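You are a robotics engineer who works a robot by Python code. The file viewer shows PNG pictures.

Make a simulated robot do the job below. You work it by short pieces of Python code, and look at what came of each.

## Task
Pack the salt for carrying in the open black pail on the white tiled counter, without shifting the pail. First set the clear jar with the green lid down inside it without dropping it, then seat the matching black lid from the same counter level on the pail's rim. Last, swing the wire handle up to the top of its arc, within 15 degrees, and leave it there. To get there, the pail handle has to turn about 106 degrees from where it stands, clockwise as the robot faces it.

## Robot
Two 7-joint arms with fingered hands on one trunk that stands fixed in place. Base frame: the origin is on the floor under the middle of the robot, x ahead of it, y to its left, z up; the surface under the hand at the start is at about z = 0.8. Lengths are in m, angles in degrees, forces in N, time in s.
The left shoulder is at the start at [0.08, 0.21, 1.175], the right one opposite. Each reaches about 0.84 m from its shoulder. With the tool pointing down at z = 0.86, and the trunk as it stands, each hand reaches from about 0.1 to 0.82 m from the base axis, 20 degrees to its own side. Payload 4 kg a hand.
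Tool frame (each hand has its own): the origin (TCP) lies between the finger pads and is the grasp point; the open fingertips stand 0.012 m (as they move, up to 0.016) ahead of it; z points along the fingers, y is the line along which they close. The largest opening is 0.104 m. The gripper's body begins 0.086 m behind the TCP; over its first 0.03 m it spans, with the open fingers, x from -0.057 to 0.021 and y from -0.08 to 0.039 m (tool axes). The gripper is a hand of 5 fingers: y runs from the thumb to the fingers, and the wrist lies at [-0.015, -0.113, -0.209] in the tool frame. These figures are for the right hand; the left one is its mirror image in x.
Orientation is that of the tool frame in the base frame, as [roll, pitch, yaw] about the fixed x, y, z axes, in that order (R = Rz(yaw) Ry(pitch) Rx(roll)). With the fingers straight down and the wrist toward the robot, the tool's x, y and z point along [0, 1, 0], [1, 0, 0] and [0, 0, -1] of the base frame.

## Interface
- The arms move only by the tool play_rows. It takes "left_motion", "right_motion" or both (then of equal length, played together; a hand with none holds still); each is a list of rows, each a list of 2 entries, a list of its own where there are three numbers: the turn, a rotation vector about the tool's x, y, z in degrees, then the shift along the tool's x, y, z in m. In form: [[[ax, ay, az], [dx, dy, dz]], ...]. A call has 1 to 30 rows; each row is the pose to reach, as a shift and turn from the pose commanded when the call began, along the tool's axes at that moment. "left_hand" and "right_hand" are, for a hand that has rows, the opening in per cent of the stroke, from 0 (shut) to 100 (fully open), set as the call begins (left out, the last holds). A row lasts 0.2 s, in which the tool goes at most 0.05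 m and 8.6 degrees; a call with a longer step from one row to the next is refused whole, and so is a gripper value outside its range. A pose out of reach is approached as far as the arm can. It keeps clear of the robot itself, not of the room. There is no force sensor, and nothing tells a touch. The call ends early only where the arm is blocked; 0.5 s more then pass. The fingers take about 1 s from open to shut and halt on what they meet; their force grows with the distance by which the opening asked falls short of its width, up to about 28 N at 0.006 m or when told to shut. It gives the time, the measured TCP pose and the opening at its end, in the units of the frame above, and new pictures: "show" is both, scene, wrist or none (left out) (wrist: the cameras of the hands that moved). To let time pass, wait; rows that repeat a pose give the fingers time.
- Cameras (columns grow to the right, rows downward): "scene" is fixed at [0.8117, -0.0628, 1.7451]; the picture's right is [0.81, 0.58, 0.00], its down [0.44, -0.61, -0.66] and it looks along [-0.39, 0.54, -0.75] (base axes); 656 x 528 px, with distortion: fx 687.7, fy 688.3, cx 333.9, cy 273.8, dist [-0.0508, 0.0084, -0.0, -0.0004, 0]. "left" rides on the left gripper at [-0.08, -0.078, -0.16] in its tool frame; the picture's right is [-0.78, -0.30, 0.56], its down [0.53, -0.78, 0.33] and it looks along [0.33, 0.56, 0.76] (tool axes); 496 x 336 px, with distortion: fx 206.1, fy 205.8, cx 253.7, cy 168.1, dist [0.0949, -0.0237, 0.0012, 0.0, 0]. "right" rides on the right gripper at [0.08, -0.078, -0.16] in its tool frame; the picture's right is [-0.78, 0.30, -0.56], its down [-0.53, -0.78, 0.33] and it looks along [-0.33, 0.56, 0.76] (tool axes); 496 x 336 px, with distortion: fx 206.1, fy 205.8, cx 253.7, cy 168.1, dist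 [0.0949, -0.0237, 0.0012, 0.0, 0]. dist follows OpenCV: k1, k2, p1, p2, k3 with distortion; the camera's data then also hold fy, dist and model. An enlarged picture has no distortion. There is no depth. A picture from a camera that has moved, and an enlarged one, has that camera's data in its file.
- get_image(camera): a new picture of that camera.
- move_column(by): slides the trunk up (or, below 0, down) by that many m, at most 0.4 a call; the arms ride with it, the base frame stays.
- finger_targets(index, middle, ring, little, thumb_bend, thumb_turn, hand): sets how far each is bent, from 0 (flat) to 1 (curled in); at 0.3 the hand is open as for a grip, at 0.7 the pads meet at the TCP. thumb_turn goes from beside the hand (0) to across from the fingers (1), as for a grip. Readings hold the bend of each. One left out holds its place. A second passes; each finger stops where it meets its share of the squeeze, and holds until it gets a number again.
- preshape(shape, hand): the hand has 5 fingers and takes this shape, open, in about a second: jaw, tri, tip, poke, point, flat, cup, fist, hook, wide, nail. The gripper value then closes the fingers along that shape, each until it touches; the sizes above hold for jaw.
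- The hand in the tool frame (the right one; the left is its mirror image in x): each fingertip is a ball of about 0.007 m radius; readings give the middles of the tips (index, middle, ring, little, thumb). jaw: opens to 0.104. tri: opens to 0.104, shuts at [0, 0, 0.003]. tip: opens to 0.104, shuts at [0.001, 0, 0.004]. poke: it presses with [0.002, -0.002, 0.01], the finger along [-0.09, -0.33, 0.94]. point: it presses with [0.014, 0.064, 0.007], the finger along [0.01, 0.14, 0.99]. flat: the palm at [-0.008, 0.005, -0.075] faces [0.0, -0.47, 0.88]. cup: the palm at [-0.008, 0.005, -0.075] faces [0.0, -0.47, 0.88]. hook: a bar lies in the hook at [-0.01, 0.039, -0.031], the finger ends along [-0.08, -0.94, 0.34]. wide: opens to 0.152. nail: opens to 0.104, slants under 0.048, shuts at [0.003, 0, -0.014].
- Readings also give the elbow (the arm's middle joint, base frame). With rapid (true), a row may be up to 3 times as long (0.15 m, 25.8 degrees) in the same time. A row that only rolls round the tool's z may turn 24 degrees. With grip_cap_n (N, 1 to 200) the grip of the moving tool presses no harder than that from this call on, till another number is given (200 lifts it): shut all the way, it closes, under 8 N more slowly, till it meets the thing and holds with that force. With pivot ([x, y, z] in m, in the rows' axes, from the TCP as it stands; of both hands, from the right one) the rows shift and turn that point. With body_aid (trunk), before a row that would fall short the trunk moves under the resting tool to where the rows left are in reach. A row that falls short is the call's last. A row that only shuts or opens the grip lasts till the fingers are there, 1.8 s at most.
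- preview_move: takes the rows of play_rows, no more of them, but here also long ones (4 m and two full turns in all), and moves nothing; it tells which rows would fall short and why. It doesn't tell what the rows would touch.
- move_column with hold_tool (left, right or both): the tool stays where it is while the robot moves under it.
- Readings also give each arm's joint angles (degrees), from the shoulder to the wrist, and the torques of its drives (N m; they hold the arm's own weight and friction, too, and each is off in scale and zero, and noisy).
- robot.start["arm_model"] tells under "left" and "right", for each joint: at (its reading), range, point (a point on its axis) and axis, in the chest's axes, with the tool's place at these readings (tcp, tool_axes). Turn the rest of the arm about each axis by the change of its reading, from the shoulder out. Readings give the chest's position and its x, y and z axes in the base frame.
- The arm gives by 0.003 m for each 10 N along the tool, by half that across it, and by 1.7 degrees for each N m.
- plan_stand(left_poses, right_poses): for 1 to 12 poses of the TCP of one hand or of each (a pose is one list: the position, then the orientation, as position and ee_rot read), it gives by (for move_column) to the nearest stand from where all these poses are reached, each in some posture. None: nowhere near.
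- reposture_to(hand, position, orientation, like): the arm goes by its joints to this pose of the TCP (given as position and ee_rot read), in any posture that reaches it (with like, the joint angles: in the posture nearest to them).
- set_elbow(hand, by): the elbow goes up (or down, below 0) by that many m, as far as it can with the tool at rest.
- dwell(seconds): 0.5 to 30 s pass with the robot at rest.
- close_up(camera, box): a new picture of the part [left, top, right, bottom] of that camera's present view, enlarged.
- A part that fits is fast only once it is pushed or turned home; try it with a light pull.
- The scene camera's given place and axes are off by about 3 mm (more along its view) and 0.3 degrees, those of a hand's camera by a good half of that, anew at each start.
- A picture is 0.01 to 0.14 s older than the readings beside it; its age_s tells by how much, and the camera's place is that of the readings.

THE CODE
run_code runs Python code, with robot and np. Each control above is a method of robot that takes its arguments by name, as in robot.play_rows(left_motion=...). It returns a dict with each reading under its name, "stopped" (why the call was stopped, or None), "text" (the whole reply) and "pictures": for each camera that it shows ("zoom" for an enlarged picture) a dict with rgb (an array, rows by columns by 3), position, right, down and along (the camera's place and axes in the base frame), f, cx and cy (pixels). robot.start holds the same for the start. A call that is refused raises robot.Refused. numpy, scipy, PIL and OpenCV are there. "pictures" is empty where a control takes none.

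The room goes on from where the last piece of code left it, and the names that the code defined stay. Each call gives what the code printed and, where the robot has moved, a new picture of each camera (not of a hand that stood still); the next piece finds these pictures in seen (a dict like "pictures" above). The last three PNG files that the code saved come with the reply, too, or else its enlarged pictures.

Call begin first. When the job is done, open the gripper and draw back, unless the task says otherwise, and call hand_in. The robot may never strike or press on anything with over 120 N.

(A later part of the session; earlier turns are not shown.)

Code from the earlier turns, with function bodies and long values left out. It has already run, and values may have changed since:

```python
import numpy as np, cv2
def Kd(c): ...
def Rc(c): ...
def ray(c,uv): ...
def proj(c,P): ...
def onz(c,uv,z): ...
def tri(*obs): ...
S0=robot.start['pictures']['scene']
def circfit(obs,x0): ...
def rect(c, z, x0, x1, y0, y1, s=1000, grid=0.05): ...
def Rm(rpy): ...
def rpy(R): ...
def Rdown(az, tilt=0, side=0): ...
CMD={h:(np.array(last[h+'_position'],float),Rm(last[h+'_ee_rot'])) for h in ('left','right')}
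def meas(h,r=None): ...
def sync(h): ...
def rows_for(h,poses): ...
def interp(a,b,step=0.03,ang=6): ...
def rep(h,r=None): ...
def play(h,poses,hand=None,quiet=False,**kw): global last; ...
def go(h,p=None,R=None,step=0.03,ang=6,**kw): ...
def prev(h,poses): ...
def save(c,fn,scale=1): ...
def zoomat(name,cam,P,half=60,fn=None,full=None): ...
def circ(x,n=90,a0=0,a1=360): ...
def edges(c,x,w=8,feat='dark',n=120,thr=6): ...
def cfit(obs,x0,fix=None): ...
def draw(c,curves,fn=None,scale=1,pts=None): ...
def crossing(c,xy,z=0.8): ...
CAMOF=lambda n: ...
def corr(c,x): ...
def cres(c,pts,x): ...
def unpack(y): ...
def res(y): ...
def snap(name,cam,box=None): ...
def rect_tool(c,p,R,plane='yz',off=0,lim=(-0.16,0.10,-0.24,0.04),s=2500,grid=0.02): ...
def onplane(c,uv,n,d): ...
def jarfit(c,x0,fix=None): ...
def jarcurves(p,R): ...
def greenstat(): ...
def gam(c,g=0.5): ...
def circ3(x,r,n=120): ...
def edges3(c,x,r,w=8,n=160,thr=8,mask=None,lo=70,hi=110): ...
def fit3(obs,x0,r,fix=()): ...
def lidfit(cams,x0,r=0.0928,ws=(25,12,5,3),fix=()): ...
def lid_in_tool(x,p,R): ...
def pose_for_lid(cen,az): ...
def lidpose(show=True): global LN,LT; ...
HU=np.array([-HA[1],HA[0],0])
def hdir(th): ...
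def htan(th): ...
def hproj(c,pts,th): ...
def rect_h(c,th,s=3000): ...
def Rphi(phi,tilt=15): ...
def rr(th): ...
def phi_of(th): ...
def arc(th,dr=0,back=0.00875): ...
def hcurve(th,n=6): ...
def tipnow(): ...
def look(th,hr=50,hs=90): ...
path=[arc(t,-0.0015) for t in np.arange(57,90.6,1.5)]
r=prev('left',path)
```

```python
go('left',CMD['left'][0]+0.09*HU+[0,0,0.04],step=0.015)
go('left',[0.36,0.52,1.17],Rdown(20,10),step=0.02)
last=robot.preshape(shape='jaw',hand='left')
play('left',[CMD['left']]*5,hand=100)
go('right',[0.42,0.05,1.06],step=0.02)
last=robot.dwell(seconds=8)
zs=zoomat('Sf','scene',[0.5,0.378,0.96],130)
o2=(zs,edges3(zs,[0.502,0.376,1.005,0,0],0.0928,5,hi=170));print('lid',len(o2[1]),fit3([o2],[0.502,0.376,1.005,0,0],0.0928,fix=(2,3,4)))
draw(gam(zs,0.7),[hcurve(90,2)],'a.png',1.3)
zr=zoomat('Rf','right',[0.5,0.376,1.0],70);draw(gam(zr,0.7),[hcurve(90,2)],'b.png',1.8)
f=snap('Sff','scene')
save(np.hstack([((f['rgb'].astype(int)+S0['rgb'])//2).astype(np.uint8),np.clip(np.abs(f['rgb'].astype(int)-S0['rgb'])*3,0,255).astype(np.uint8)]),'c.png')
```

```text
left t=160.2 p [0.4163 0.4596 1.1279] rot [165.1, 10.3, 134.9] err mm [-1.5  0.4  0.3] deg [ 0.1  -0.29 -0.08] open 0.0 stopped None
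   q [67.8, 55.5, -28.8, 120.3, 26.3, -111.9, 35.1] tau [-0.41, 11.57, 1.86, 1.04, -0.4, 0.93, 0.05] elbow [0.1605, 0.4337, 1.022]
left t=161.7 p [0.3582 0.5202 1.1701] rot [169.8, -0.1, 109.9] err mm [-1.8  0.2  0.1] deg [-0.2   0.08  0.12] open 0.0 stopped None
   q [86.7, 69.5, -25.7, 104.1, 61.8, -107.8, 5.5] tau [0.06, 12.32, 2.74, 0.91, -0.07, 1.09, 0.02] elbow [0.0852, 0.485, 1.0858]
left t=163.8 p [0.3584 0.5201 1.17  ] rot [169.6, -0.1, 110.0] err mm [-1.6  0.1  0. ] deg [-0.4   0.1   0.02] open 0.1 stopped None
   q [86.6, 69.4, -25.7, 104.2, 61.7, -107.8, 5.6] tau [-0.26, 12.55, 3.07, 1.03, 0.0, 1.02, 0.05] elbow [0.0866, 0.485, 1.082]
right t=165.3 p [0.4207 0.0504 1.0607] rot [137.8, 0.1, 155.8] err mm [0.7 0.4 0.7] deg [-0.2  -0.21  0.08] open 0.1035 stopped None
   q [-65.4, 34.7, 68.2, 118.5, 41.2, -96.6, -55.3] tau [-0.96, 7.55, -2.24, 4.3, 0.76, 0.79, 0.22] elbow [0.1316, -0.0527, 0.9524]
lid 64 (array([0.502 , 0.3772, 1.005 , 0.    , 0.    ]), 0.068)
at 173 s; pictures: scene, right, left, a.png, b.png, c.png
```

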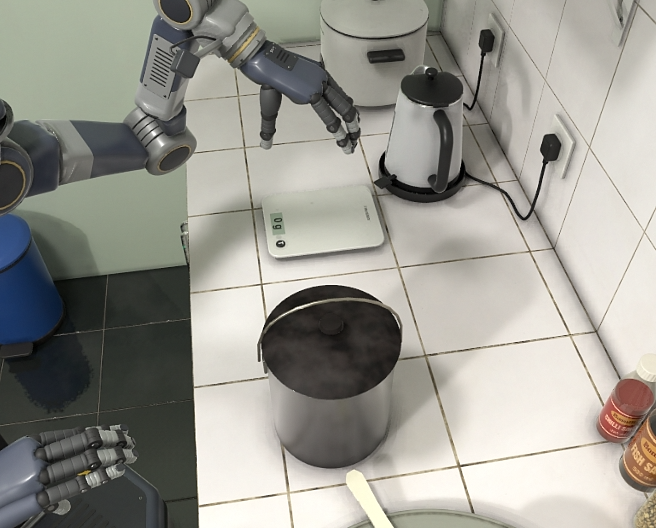

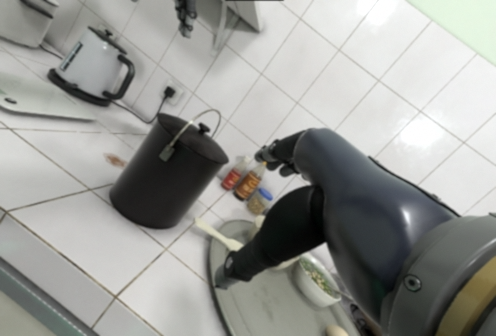

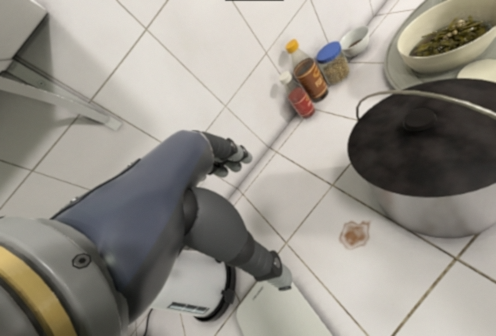

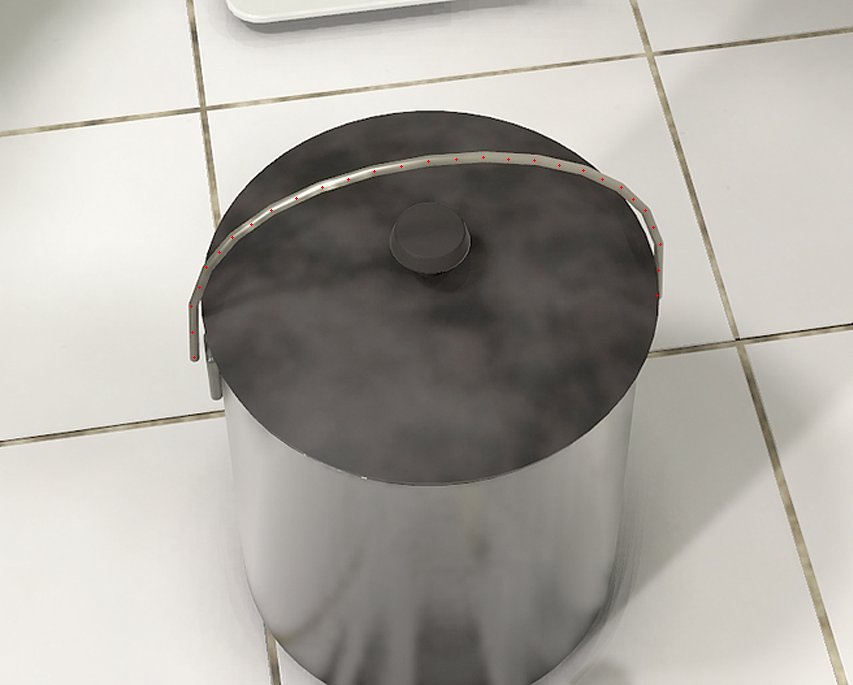

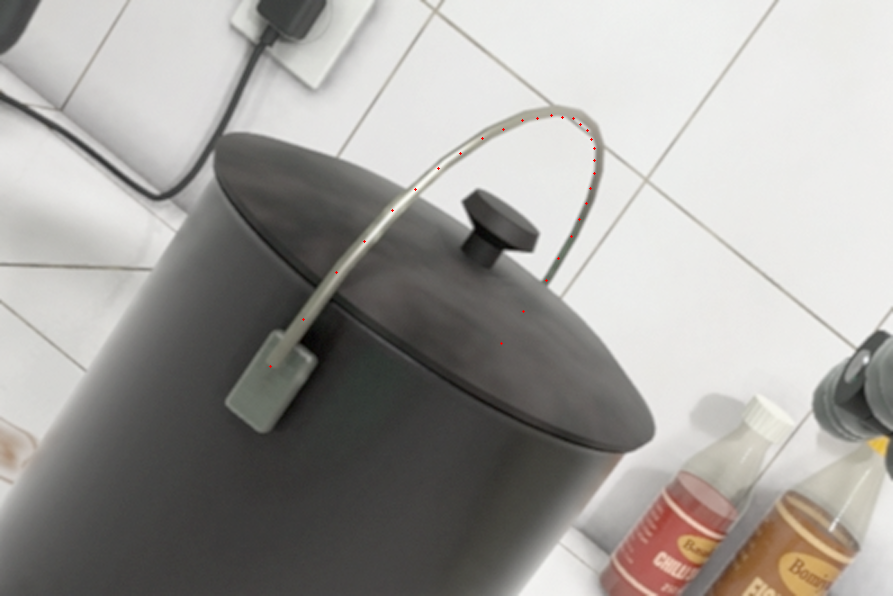

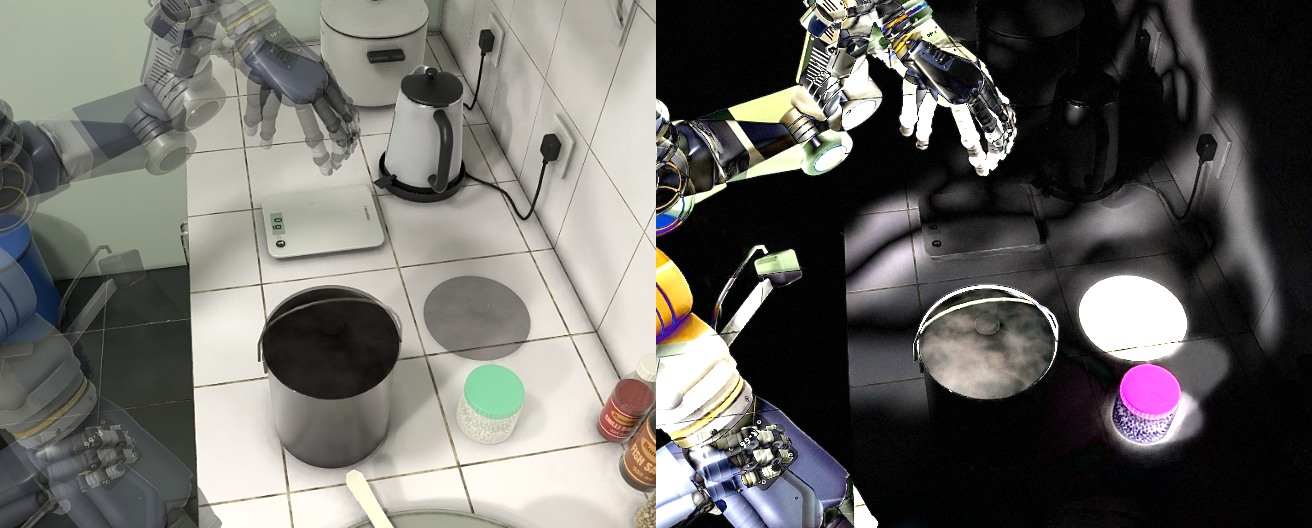

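Request:
hand_in()

```text
Handed in.
```

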